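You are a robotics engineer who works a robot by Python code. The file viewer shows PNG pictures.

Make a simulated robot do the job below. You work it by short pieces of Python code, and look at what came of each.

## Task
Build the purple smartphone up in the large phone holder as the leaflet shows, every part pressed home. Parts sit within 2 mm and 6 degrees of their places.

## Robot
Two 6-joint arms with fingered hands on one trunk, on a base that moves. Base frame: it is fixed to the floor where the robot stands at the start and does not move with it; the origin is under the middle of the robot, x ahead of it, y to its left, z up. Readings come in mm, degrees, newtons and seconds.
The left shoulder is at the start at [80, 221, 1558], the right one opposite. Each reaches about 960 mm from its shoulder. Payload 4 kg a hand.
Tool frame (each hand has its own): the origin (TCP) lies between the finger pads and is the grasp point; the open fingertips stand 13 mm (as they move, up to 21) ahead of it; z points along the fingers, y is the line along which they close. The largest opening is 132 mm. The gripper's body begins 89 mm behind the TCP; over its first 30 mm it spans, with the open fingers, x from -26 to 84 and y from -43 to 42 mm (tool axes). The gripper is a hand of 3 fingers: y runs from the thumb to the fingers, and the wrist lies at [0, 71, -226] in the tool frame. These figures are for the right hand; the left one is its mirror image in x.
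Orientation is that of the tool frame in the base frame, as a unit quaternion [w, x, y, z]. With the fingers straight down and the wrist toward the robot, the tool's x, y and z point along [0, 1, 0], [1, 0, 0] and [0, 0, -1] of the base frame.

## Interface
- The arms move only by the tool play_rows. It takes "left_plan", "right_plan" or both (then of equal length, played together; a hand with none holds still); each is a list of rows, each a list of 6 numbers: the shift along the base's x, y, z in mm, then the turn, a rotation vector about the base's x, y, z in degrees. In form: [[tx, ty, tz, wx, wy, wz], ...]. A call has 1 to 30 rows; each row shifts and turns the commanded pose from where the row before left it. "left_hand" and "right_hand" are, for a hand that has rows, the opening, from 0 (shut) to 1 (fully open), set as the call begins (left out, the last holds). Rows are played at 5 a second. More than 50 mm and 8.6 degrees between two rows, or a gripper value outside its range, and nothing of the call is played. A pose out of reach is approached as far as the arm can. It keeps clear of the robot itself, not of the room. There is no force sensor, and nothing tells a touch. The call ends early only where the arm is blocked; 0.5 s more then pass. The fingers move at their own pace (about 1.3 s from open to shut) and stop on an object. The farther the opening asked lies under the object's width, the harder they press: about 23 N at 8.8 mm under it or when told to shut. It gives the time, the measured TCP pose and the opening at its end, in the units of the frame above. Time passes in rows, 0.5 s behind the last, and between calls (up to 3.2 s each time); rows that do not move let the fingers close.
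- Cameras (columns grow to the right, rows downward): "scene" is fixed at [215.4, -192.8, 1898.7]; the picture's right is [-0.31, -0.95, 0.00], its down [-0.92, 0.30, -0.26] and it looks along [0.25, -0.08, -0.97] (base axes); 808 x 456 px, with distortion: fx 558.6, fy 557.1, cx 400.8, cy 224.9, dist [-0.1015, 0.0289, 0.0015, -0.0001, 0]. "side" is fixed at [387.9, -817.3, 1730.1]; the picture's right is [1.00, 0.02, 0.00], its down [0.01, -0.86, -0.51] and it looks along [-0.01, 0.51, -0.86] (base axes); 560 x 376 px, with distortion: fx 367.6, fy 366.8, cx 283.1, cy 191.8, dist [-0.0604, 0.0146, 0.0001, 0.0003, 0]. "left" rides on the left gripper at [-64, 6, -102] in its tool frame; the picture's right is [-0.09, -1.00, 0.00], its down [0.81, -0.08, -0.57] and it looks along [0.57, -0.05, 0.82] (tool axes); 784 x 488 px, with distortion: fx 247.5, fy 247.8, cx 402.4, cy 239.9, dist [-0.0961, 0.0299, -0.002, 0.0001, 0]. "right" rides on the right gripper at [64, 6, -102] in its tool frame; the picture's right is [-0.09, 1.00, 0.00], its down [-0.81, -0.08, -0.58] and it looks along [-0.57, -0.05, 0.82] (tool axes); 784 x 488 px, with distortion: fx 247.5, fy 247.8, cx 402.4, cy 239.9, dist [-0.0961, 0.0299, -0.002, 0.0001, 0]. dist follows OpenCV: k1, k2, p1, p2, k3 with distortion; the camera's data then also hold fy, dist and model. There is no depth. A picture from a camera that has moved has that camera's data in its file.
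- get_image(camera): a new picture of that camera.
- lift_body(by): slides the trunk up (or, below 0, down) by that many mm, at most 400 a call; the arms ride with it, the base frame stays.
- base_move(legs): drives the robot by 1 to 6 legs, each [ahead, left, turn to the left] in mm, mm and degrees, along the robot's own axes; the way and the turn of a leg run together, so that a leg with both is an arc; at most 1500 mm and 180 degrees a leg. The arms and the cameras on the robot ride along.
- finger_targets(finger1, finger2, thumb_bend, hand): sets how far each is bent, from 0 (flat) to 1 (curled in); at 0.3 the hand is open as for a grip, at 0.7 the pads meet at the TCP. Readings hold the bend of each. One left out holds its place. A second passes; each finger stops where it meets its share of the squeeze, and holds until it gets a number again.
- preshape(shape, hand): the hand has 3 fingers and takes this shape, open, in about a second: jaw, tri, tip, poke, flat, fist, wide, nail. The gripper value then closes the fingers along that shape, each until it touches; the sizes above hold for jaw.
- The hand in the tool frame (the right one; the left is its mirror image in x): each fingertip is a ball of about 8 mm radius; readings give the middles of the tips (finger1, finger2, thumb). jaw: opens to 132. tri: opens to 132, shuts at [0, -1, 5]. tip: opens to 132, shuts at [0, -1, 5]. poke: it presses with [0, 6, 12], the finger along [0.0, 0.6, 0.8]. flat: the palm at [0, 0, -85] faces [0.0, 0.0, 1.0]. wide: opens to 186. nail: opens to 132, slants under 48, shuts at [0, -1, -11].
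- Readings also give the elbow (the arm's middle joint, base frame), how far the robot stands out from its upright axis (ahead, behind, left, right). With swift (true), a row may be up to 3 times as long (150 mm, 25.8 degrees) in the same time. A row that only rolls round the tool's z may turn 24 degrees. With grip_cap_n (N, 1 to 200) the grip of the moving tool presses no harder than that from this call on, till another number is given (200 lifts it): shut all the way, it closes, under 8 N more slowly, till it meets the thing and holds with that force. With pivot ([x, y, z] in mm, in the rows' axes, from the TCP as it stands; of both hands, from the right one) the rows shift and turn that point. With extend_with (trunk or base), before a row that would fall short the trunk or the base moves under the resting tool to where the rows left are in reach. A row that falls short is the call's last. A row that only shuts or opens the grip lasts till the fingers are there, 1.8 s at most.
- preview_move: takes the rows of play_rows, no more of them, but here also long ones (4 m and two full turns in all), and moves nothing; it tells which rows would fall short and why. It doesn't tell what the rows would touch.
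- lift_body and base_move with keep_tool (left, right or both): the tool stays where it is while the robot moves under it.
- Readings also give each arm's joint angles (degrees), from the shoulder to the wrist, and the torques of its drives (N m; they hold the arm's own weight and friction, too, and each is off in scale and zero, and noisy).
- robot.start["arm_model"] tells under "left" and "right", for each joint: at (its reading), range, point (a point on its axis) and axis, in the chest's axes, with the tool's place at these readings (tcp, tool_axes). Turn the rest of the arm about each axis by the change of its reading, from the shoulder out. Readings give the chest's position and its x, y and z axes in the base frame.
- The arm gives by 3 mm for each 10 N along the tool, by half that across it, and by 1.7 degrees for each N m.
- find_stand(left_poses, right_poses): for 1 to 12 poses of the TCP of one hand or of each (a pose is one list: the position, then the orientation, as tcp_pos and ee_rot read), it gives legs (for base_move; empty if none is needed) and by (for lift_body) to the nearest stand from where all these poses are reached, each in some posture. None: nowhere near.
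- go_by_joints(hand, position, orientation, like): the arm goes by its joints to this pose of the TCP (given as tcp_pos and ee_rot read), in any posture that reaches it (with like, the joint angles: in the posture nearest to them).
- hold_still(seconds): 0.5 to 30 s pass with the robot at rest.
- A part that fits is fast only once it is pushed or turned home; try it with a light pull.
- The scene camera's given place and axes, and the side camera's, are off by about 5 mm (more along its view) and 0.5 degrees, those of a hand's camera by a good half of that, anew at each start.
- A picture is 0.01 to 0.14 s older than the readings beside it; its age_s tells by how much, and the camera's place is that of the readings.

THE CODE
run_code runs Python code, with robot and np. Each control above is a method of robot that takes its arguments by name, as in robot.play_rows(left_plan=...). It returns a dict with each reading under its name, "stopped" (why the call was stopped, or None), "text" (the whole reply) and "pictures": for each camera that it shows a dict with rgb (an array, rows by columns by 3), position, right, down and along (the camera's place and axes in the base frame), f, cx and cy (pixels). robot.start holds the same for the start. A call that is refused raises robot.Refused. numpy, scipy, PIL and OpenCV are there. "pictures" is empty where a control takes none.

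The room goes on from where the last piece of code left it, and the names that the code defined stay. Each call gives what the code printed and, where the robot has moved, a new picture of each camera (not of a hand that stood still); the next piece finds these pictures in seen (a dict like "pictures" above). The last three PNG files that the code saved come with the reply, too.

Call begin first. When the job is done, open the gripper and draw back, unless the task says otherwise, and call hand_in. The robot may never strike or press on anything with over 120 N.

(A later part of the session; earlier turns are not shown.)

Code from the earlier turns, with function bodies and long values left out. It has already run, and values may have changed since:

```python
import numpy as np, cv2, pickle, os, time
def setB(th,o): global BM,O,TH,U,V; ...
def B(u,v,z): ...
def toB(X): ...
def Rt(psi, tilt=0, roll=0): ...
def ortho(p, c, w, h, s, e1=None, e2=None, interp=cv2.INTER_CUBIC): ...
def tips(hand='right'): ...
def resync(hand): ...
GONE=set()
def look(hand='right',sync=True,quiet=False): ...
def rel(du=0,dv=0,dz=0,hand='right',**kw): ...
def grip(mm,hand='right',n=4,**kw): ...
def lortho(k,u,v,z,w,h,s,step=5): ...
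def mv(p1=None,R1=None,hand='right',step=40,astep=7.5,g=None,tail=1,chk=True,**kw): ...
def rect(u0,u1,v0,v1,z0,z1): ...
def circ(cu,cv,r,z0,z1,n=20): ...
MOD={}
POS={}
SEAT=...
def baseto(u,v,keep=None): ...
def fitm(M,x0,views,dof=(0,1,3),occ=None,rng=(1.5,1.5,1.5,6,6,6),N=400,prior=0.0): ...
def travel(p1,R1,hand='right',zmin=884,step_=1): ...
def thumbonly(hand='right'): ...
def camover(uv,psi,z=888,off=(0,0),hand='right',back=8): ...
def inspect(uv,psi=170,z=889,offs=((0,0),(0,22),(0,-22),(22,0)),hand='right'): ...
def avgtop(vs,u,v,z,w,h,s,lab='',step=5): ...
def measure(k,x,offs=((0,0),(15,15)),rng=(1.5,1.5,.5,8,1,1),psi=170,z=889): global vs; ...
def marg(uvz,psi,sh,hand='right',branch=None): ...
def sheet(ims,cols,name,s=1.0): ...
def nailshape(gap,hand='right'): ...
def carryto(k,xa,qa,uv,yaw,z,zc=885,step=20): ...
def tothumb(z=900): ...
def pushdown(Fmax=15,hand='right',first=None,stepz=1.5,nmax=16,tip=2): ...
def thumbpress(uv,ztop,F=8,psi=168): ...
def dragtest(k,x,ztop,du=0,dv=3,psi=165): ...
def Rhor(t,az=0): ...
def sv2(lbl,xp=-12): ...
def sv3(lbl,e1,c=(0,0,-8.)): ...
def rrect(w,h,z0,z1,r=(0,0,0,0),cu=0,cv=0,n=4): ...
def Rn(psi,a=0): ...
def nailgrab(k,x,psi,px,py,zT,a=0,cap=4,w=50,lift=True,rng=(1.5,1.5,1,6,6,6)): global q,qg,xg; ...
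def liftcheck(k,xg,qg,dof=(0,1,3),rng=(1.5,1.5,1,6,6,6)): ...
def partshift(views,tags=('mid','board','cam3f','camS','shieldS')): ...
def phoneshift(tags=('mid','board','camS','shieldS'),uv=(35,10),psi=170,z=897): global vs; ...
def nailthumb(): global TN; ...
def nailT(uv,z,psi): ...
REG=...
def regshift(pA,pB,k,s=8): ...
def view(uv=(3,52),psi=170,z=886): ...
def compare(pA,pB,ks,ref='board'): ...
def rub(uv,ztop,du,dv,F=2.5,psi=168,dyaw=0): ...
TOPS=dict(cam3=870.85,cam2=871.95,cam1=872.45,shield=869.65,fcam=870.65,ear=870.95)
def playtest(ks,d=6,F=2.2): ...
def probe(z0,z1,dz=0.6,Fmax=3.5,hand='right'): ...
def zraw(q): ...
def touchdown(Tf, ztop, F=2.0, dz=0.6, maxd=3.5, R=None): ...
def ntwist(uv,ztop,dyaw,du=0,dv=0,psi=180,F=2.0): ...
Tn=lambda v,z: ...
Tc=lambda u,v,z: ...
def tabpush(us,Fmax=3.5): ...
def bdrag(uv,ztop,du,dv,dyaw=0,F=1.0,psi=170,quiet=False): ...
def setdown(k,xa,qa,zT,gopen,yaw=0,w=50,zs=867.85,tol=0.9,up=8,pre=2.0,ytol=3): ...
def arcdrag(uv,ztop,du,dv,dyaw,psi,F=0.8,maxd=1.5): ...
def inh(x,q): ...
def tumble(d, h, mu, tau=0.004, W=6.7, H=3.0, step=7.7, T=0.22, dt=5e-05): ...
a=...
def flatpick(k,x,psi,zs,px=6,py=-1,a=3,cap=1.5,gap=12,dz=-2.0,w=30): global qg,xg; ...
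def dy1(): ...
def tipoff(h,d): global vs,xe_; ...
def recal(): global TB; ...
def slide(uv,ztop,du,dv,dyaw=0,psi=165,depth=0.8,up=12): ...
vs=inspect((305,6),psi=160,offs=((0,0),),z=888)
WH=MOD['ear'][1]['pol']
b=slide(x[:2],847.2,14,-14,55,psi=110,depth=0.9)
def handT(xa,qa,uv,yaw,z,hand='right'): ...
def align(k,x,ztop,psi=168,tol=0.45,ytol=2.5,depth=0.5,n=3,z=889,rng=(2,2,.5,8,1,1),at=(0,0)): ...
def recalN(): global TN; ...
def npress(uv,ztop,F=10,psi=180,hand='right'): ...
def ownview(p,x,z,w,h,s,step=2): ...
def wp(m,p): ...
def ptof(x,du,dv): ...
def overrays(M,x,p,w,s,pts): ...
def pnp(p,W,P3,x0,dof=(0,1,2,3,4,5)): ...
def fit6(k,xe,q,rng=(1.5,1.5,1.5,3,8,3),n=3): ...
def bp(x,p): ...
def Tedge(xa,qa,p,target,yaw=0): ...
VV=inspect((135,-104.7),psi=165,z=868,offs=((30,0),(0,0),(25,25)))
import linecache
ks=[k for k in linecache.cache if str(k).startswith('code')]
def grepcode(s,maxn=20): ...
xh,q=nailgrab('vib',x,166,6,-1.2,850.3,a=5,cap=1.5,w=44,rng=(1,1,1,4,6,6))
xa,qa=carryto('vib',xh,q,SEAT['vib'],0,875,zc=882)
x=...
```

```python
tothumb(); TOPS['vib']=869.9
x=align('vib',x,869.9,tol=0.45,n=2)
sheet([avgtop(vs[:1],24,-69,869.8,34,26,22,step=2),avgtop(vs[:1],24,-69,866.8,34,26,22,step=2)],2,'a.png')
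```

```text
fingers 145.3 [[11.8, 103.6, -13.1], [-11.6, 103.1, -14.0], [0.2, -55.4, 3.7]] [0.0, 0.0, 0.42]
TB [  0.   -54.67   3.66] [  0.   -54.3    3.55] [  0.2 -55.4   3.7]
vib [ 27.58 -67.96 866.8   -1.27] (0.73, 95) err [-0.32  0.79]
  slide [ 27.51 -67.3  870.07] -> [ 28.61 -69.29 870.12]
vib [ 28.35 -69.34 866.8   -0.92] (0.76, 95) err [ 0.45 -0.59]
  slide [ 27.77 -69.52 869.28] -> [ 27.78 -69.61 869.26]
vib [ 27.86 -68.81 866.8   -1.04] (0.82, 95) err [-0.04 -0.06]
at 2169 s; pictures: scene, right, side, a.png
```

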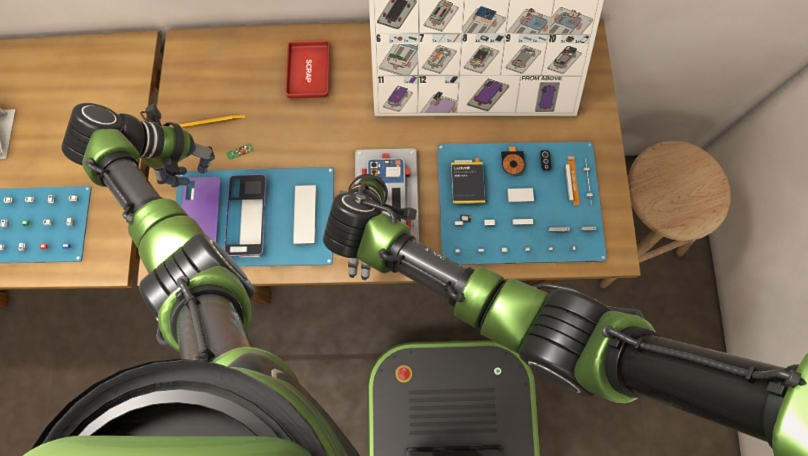

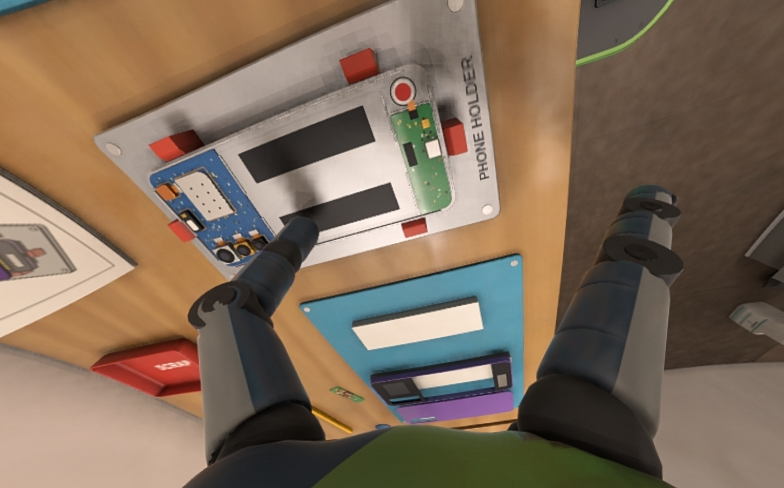

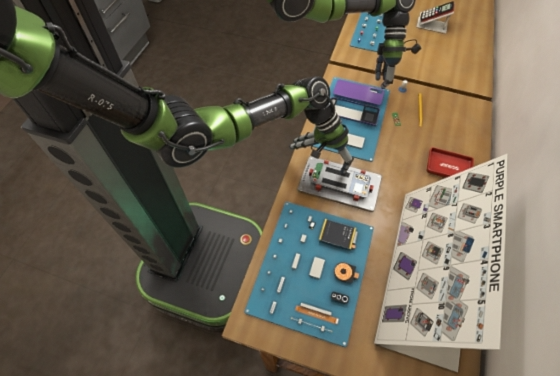

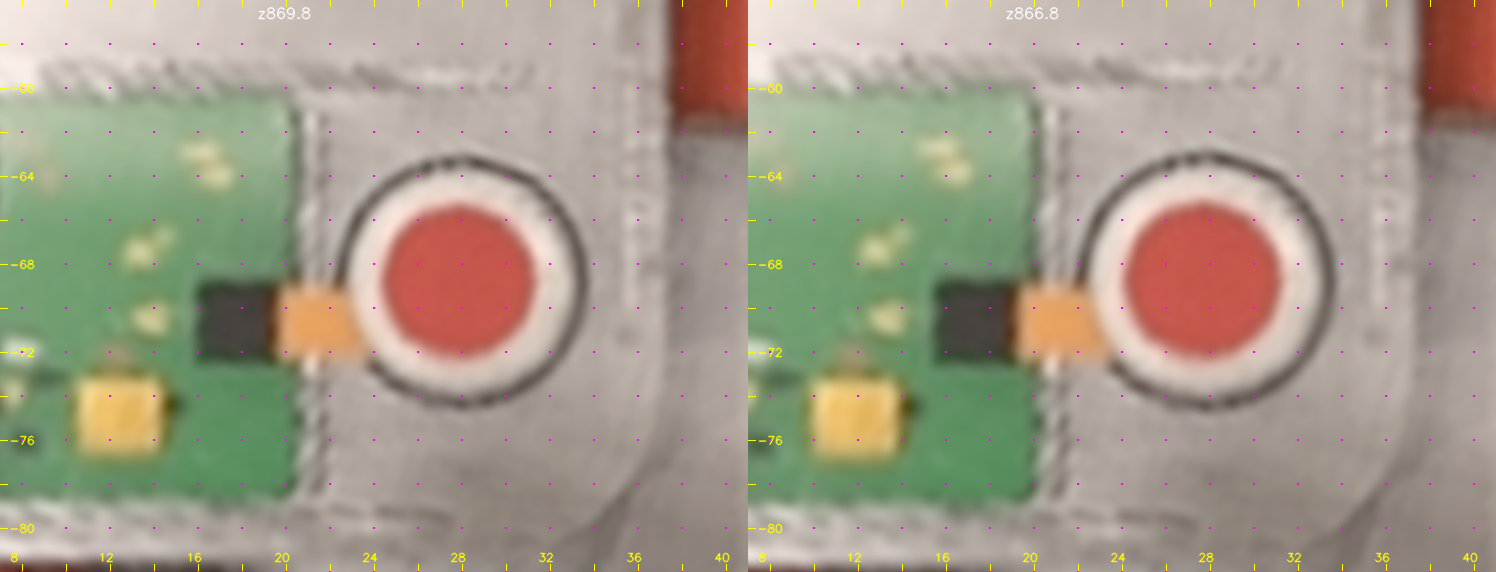

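```python
pA=vs[0]; REG['vib']=(24.5,-69,18,11,869.5)
mv(B(28,-80,895),Rt(180),step=25); nailthumb()
npress((27.9,-69.3),869.9,F=10)
rel(dz=8,tail=0); thumbonly(); recal()
x=measure('vib',x,offs=((0,0),),psi=168); pB=vs[0]; compare(pA,pB,['vib'],ref='sub')
slide(x[:2],869.9,1.5,-1.2,psi=168,depth=0.6); x=measure('vib',x,offs=((0,0),),psi=168); compare(pB,vs[0],['vib'],ref='sub')
```

```text
fingers 111.6 [[11.8, 103.6, -13.1], [-11.6, 103.1, -14.0], [0.3, -21.1, 4.7]] [0.0, 0.0, 0.64]
npress [ 27.9 -69.3] 1.0:-0.0N 4.0:8.4N 5.0:12.2N tip [ 26.5 -65.9 869.5]
fingers 145.7 [[11.8, 103.6, -13.1], [-11.6, 103.1, -14.0], [0.0, -55.1, 4.5]] [0.0, 0.0, 0.41]
TB [  0.   -55.1    3.98] [  0.  -55.1   4. ] [  0.  -55.1   4.5]
vib [ 27.83 -68.84 866.8   -1.4 ] (0.82, 95) err [-0.07 -0.09]
   vib vs sub [ 0.05 -0.08 -0.6 ] cc 0.99
  slide [ 27.47 -68.67 868.63] -> [ 28.63 -69.85 869.38]
vib [ 27.84 -68.85 866.8   -1.45] (0.82, 95) err [-0.06 -0.1 ]
   vib vs sub [-0.06  0.07  0.34] cc 0.99
at 2195 s; pictures: scene, side
```

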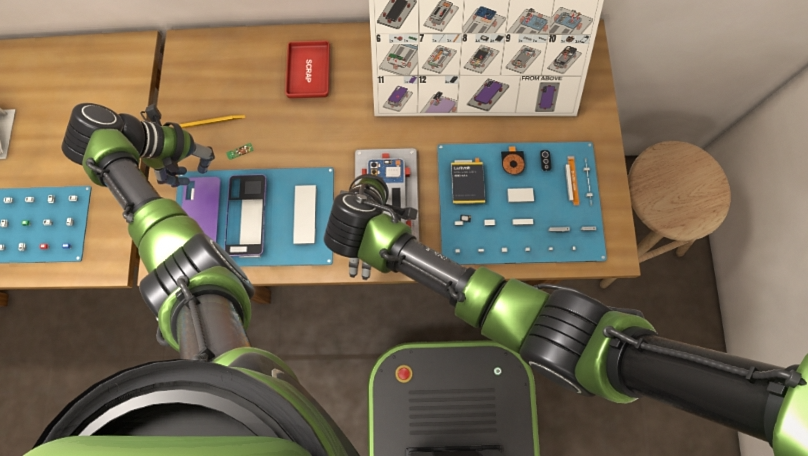

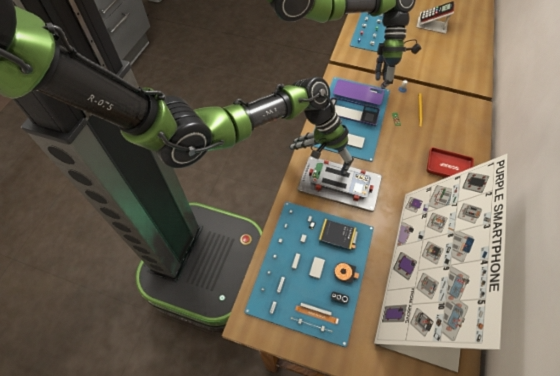

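```python
SEAT['vib']=x.copy()
VP=inspect((0,0),psi=175,z=892,offs=((-20,-55),(-20,0),(-20,45),(0,45)))
print([p['n'] for p in VP])
a=avgtop(VP[:1],-12,-55,867.85,64,56,14); b=avgtop(VP[2:3],-12,42,867.85,64,56,14); c=avgtop(VP[1:2],-12,-5,867.85,64,56,14)
sheet([b,lortho(8,-12,42,867.85,64,56,14),a,lortho(8,-12,-55,867.85,64,56,14)],2,'a.png')
sheet([lortho(7,-10,10,867.85,100,200,8),lortho(8,-10,10,867.85,100,200,8)],2,'b.png')
```

```text
Traceback (most recent call last):
  File "code215", line 2, in <module>
    VP=inspect((0,0),psi=175,z=892,offs=((-20,-55),(-20,0),(-20,45),(0,45)))
  File "code88", line 7, in inspect
    mv(*camover(uv,psi,z,o,hand),hand,tail=2,step=25); out.append(look(hand,quiet=True))
    ~~^^^^^^^^^^^^^^^^^^^^^^^^^^^^^^^^^^^^^^^^^^^^^^^
  File "code64", line 21, in mv
    if m<0.5 or e>1 or cl<5 or lf<10: raise Exception('path not ok: margin %.0f err %.1f arms %.0f leaflet %.0f q %s to %s'%(m,e,cl,lf,np.round(q),toB(p1)))
                                      ^^^^^^^^^^^^^^^^^^^^^^^^^^^^^^^^^^^^^^^^^^^^^^^^^^^^^^^^^^^^^^^^^^^^^^^^^^^^^^^^^^^^^^^^^^^^^^^^^^^^^^^^^^^^^^^^^^^^^^
Exception: path not ok: margin 11 err 17.3 arms 139 leaflet 95 q [-50.  47.   0.  13. -48. -44. -94.] to [-76.42  54.66 892.  ]
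at 2199 s; pictures: scene, right, side
```

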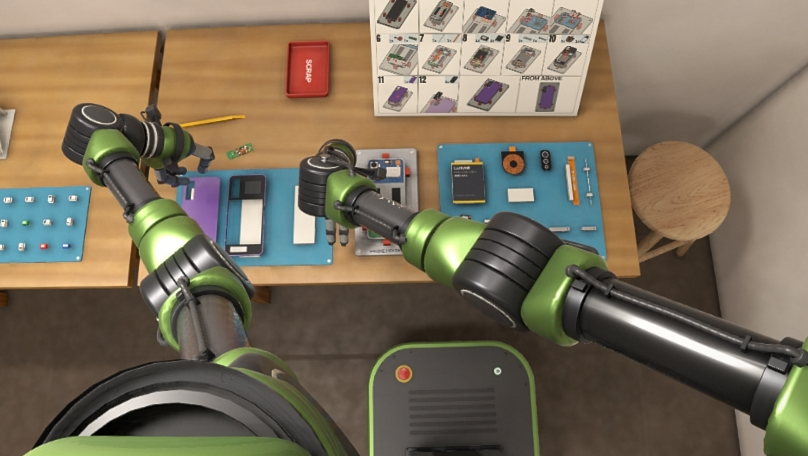

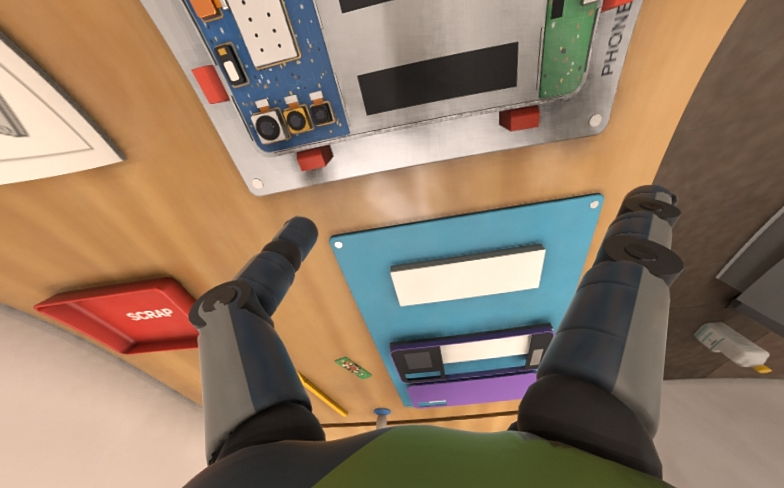

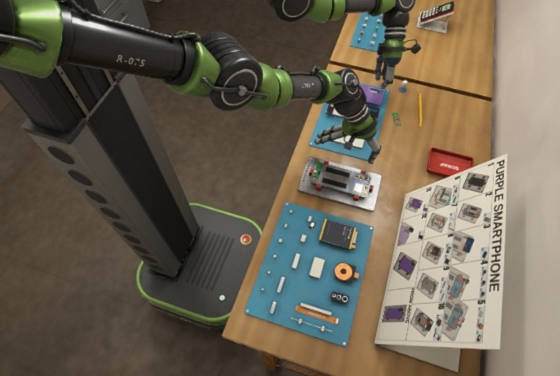

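```python
q0=look(quiet=True)
VP=inspect((0,0),psi=170,z=892,offs=((5,35),(-15,-55)))+[q0]
print([p['n'] for p in VP])
a=avgtop(VP[1:2],-8,-55,867.85,64,56,14); b=avgtop(VP[0:1],-8,42,867.85,64,56,14)
sheet([b,lortho(8,-8,42,867.85,64,56,14),a,lortho(8,-8,-55,867.85,64,56,14)],2,'a.png')
sheet([lortho(7,-10,10,867.85,100,200,8),lortho(8,-10,10,867.85,100,200,8)],2,'b.png')
```

```text
Traceback (most recent call last):
  File "code216", line 2, in <module>
    VP=inspect((0,0),psi=170,z=892,offs=((5,35),(-15,-55)))+[q0]
       ~~~~~~~^^^^^^^^^^^^^^^^^^^^^^^^^^^^^^^^^^^^^^^^^^^^^
  File "code88", line 7, in inspect
    mv(*camover(uv,psi,z,o,hand),hand,tail=2,step=25); out.append(look(hand,quiet=True))
    ~~^^^^^^^^^^^^^^^^^^^^^^^^^^^^^^^^^^^^^^^^^^^^^^^
  File "code64", line 21, in mv
    if m<0.5 or e>1 or cl<5 or lf<10: raise Exception('path not ok: margin %.0f err %.1f arms %.0f leaflet %.0f q %s to %s'%(m,e,cl,lf,np.round(q),toB(p1)))
                                      ^^^^^^^^^^^^^^^^^^^^^^^^^^^^^^^^^^^^^^^^^^^^^^^^^^^^^^^^^^^^^^^^^^^^^^^^^^^^^^^^^^^^^^^^^^^^^^^^^^^^^^^^^^^^^^^^^^^^^^
Exception: path not ok: margin 11 err 4.6 arms 143 leaflet 85 q [-49.  47.   0.  13. -48. -47. -91.] to [-50.36  49.54 892.  ]
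at 2199 s; pictures: none, as the robot has not moved
```

```python
for sh in ((60,-478,1553),(110,-478,1553),(160,-478,1500),(60,-478,1500),(0,-478,1500),(110,-478,1600)):
    print(sh)
    for psi in (90,-90,170):
        print('   ',psi,[marg(p,psi,sh) for p in ((375,35,843),(403,30,852),(0,-15,868),(-33,-15,868),(-50,50,892))])
```

```text
(60, -478, 1553)
    90 [(39, -82, 62), (40, -86, 65), (16, -45, 42), (20, -40, 30), None]
    -90 [(26, 62, 53), (23, 60, 54), (51, 105, 68), (54, 107, 64), (50, 104, 51)]
    170 [(-3, 175, 75), (3, 168, 76), (56, -113, 70), (55, -110, 64), (52, -113, 54)]
(110, -478, 1553)
    90 [(35, -77, 62), (35, -81, 65), (11, -35, 13), None, None]
    -90 [(28, 68, 58), (25, 66, 60), (56, 109, 61), (55, 110, 56), (38, 105, 40)]
    170 [(0, -172, 76), (-8, -179, 79), (55, -108, 61), (53, -104, 54), (38, -105, 40)]
(160, -478, 1500)
    90 [(23, -79, 73), (24, -83, 77), (17, -37, 20), None, None]
    -90 [(24, 79, 74), (20, 77, 75), (52, 118, 66), (52, 120, 60), (43, 114, 44)]
    170 [(9, -163, 88), (3, -169, 91), (47, -109, 64), (48, -105, 56), (39, -106, 41)]
(60, -478, 1500)
    90 [(31, -89, 75), (32, -93, 77), (5, -51, 59), (7, -47, 51), (15, -46, 27)]
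    -90 [(17, 69, 68), (14, 67, 68), (43, 111, 79), (46, 114, 76), (45, 112, 64)]
    170 [(-4, 176, 86), (2, 170, 88), (48, -120, 81), (48, -116, 76), (50, -120, 67)]
(0, -478, 1500)
    90 [(36, -94, 73), (38, -98, 74), (5, -58, 69), (5, -54, 64), (9, -55, 49)]
    -90 [(15, 62, 61), (13, 60, 61), (38, 106, 84), (41, 109, 82), (40, 108, 72)]
    170 [(8, 164, 83), (12, 159, 84), (45, -126, 88), (49, -122, 85), (45, -126, 76)]
(110, -478, 1600)
    90 [(43, -70, 46), (43, -74, 51), None, None, None]
    -90 [(37, 60, 40), (34, 59, 43), (45, 100, 47), (37, 100, 39), None]
    170 [(1, -170, 64), (-7, -179, 67), (45, -99, 46), (34, -93, 36), None]
at 2199 s; pictures: none, as the robot has not moved
```

```python
baseto(70,-478,keep='both')
VP=inspect((0,0),psi=170,z=892,offs=((-5,40),(-15,-55)))+[q0]
print([p['n'] for p in VP])
a=avgtop(VP[1:2],-8,-55,867.85,64,56,14); b=avgtop(VP[0:1],-8,42,867.85,64,56,14)
sheet([b,lortho(8,-8,42,867.85,64,56,14),a,lortho(8,-8,-55,867.85,64,56,14)],2,'a.png')
sheet([lortho(7,-10,10,867.85,100,200,8),lortho(8,-10,10,867.85,100,200,8)],2,'b.png')
```

```text
chest [  72.24 -477.78 1553.5 ]
[13, 20, 15]
at 2204 s; pictures: scene, right, side, a.png, b.png
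```

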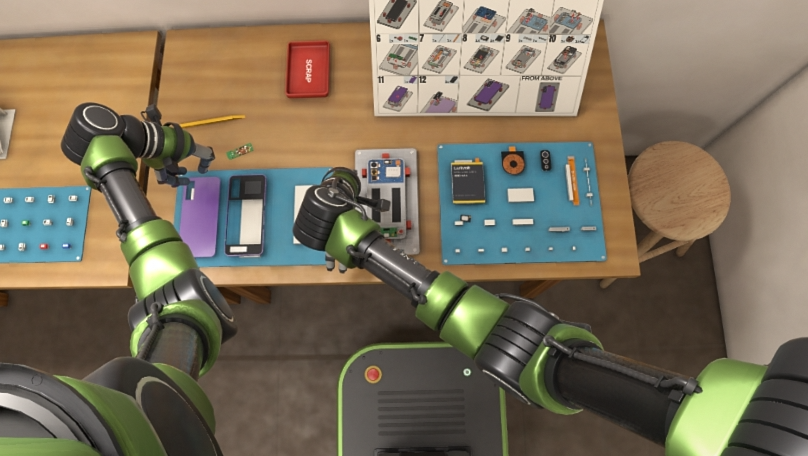

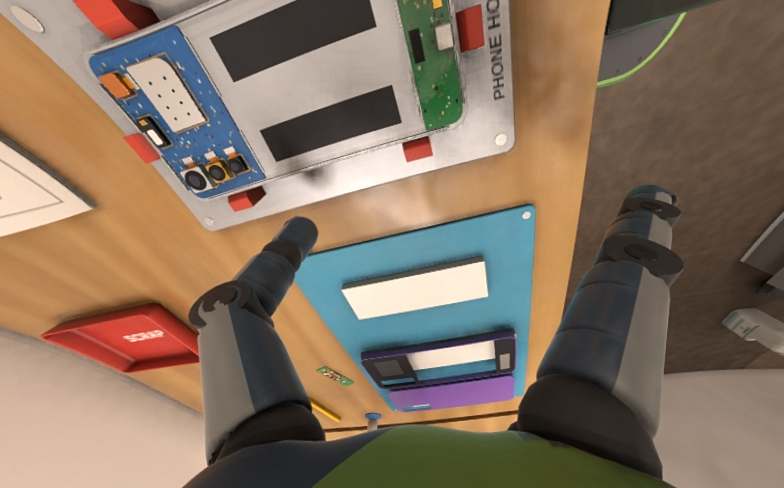

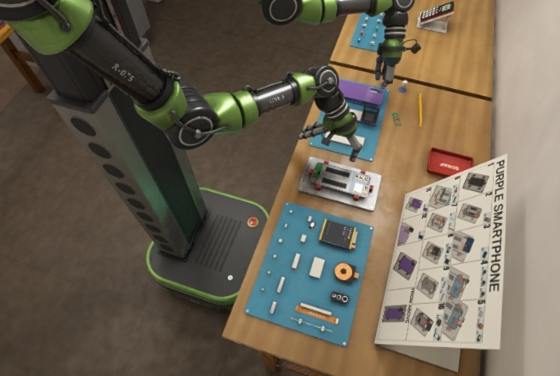

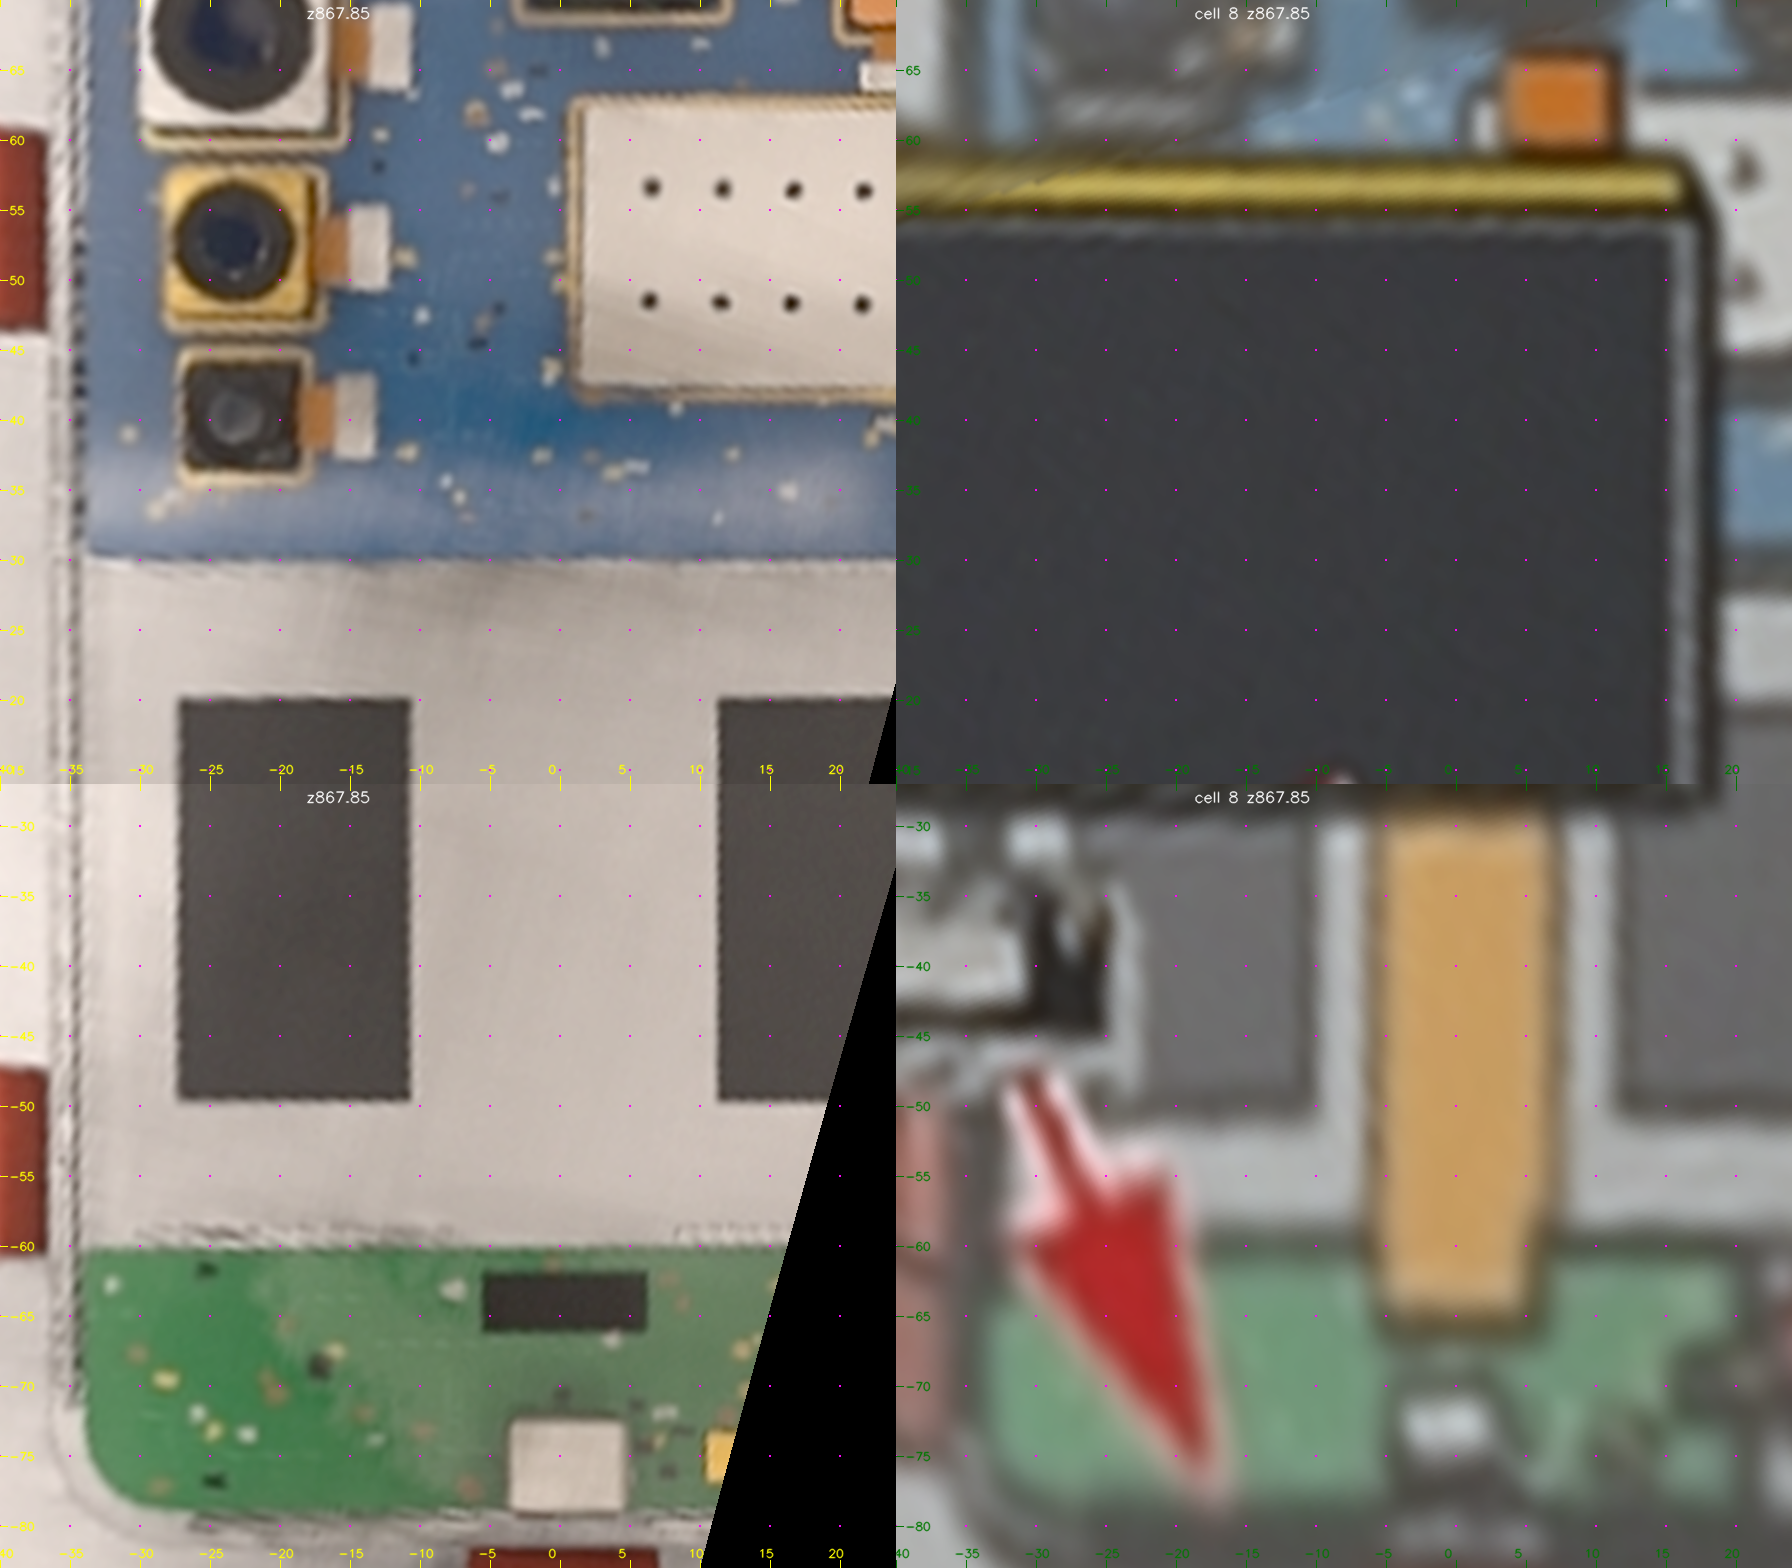

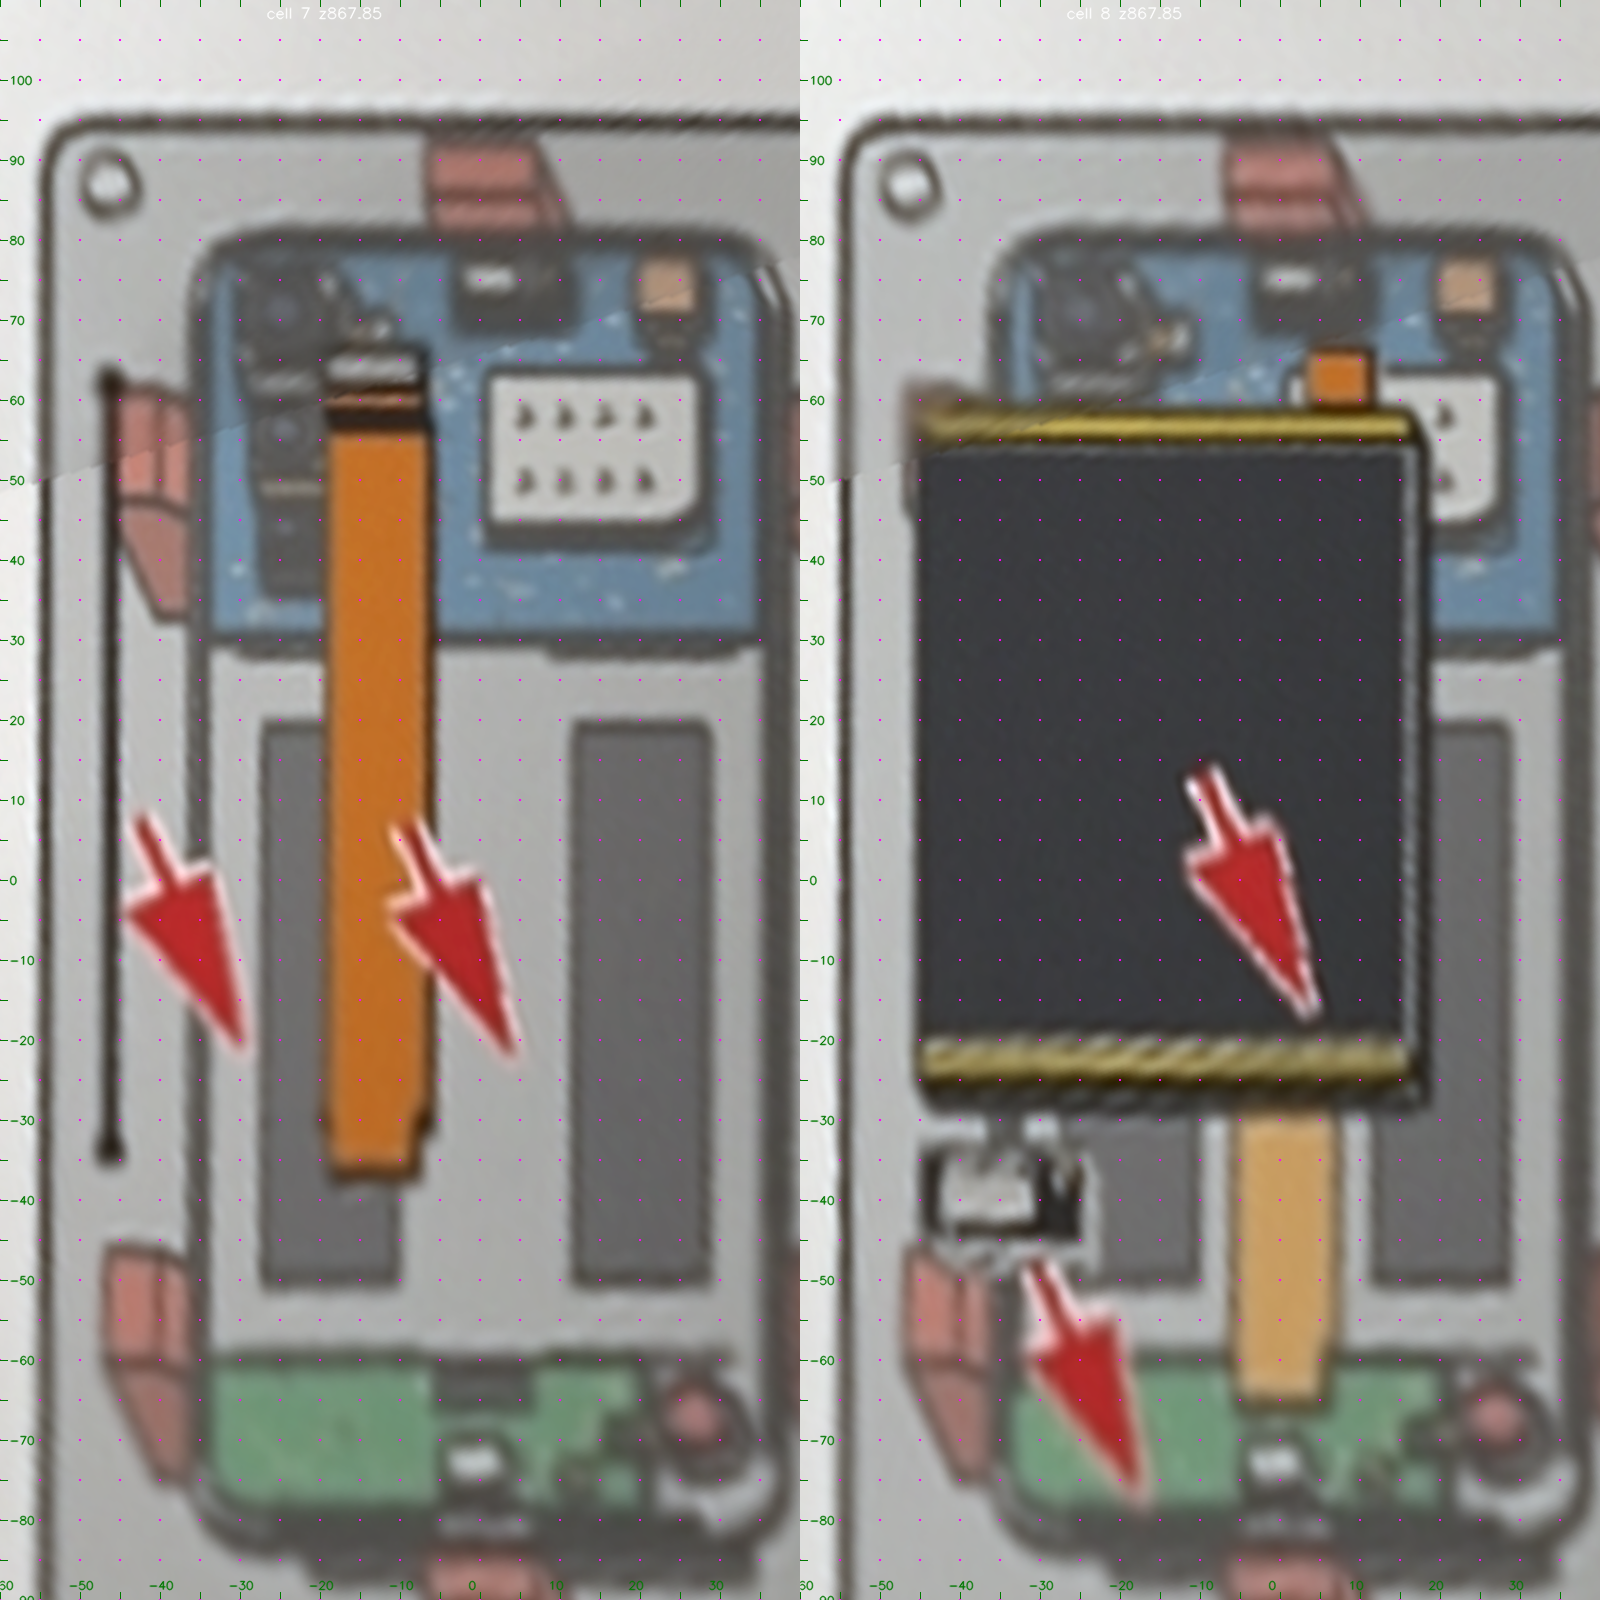

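```python
mv(B(60,-50,910),Rt(170),step=30); nailshape(25)
travel(*camover((388,35),-90,880)); resync('right'); q=look()
VF=inspect((388,35),psi=-90,z=868,offs=((0,-40),(0,0),(0,40),(25,40),(25,-40),(-25,0)))
print([p['n'] for p in VF])
sheet([avgtop([VF[i]],388,v_,z_,56,44,14,step=2) for z_ in (845,853) for i,v_ in ((0,-5),(2,72))],2,'a.png')
```

```text
nail 24.4 [[12.0, 19.9, -10.9], [-12.5, 20.0, -10.7], [-0.4, -22.4, -12.5]] [0.68, 0.68, 0.48]
look r 1128 T [383.07 -22.33 879.33] dev [ 0.16  0.16 -0.25] rot [-0.02 -0.14  0.02] n 10 sz 0.14
[2, 9, 17, 14, 2, 10]
at 2227 s; pictures: scene, right, side, a.png
```

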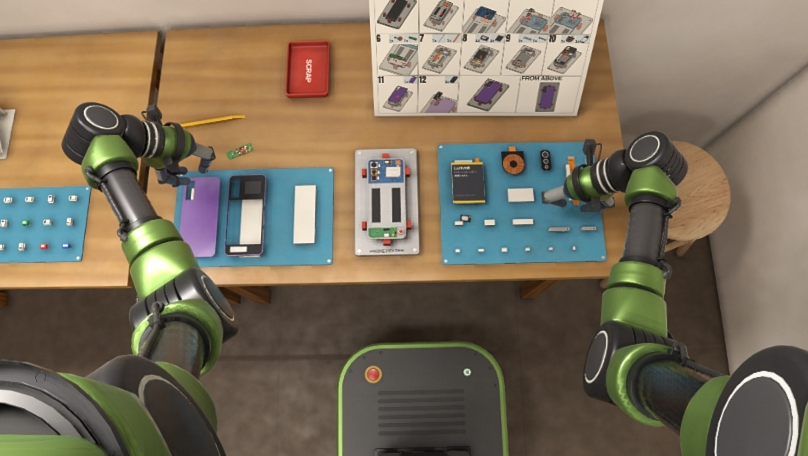

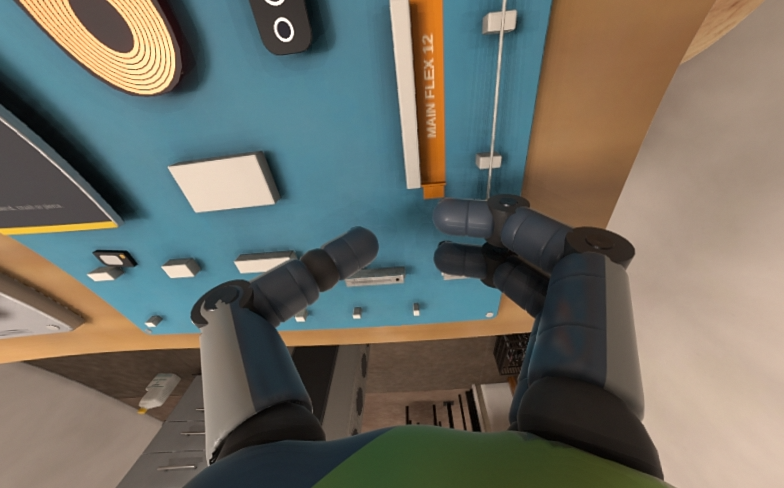

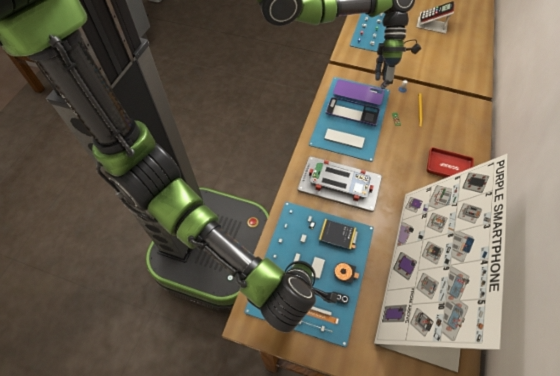

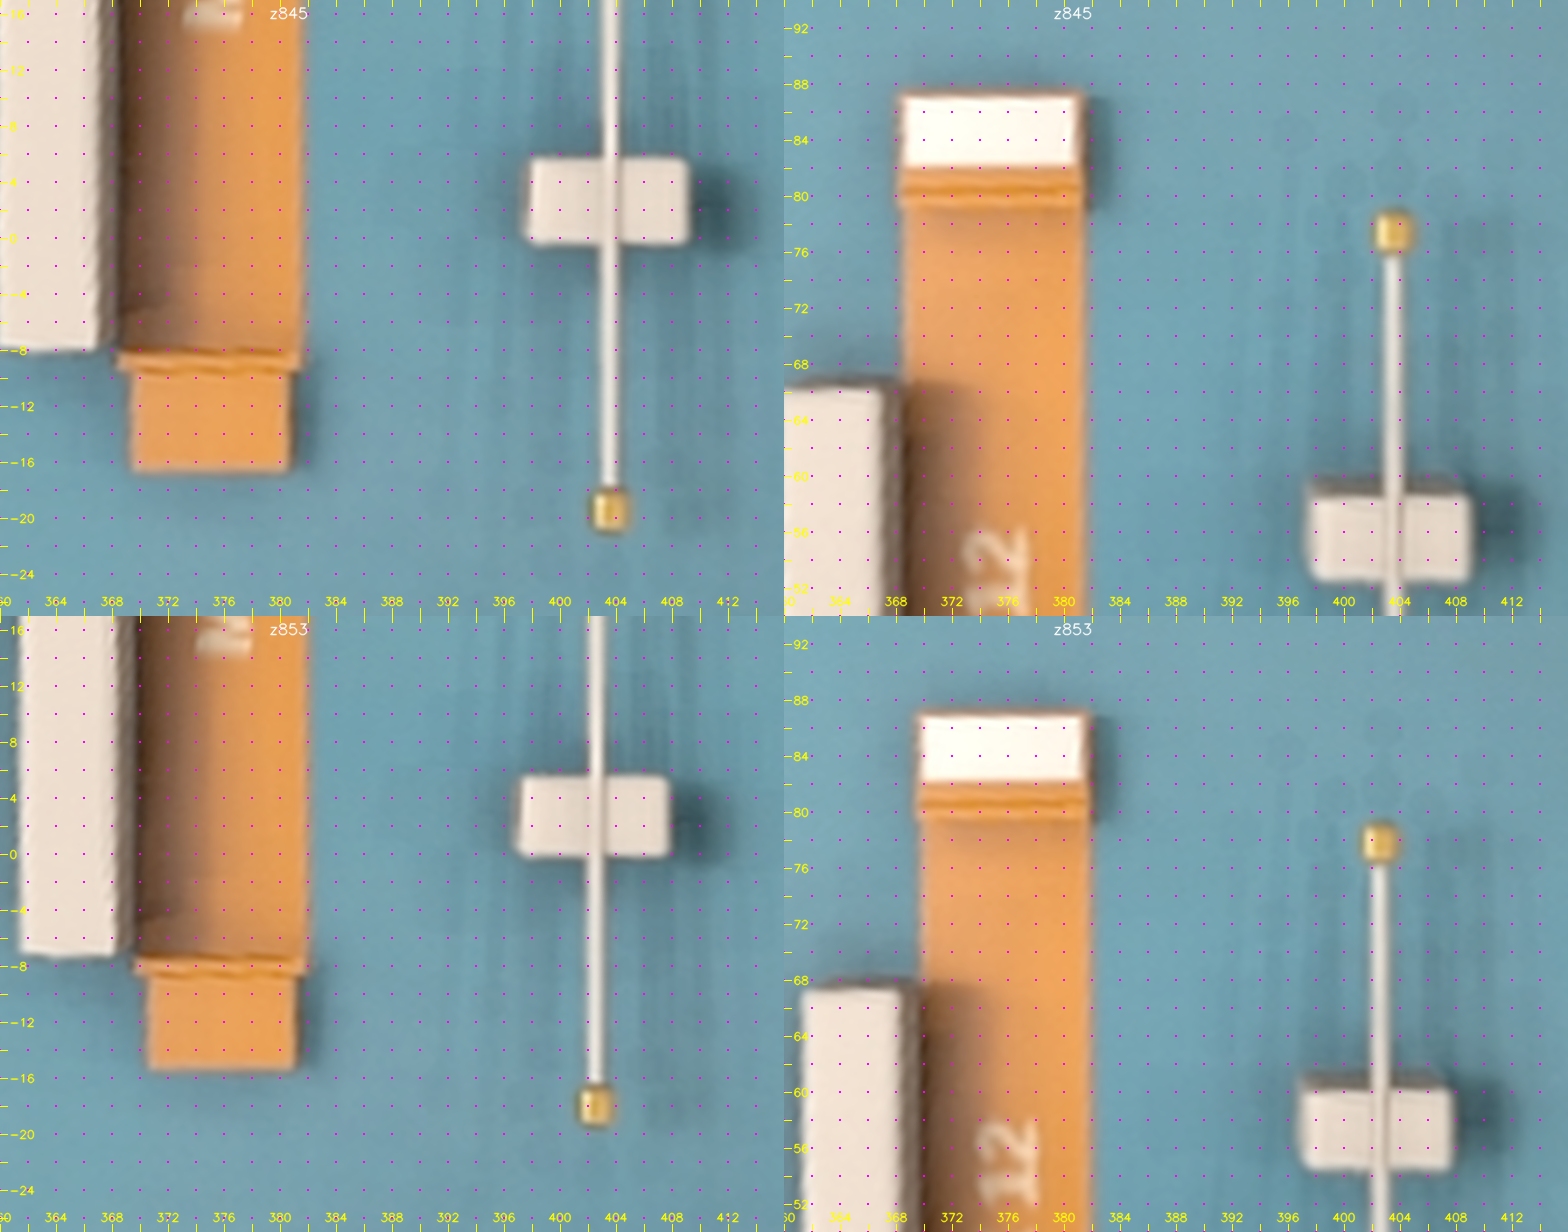

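```python
MOD['coax']=[wp(rect(-.58,.58,-46.4,46.4,0.55,0.6),WH),wp(circ(0,47.9,1.35,0.3,1.0,n=10),[.7,.5,-.5]),wp(circ(0,-47.9,1.35,0.3,1.0,n=10),[.7,.5,-.5])]
G=[VF[i] for i in (1,2,3,5)]
xc=fitm(MOD['coax'],[402.6,29.9,851.9,0,0,0],G,dof=(0,1,2,3),rng=(.7,1,1,.5,1,1),N=150); print(xc,fitm.score)
print([toB(p['position']) for p in VF])
mv(*camover((403,150),-90,866),step=25,tail=2); p1=look()
mv(*camover((335,72),-90,866),step=25,tail=2); p2=look()
mv(*camover((335,-12),-90,866),step=25,tail=2); p3=look()
def crop(p,X,w=14,s=40):
    c=B(*X); d=c-p['position']; d/=np.linalg.norm(d); e1=np.cross(d,[0,0,1]); e1/=np.linalg.norm(e1); e2=np.cross(e1,d)
    im=np.ascontiguousarray((255*(ortho(p,c,w,w,s,e1,e2)/255)**0.8).astype(np.uint8)); cv2.putText(im,'el %.0f az %.0f'%(np.degrees(np.arcsin(-d[2])),np.degrees(np.arctan2(d@V,d@U))),(4,14),0,0.5,(255,255,0),1); return im
sheet([crop(p,(402.6,v_,852.5)) for v_ in (77.8,-18) for p in (p1,p2,p3)],3,'a.png')
sheet([crop(p,(375,v_,845.5),22,26) for v_ in (82,-11) for p in (p1,VF[3],VF[4])],3,'b.png')
```

```text
[402.45  30.09 852.45  -0.04   0.     0.  ] (0.56, 250)
[array([387.58,   3.54, 970.6 ]), array([387.97,  42.43, 970.87]), array([388.23,  83.46, 971.07]), array([413.6,  83.6, 969.9]), array([411.18,   2.59, 971.19]), array([363.51,  42.58, 970.25])]
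look r 1135 T [399.78  92.89 866.85] dev [ 1.49 -0.06  0.85] rot [0.16 0.09 0.04] n 18 sz 0.16
look r 1136 T [329.15  15.06 865.62] dev [-1.14  0.11 -0.38] rot [-0.41 -0.    0.05] n 27 sz 0.07
look r 1137 T [330.06 -68.53 866.47] dev [-0.23  0.52  0.47] rot [ 0.15  0.07 -0.32] n 4 sz 0.17
at 2232 s; pictures: scene, right, side, a.png, b.png
```

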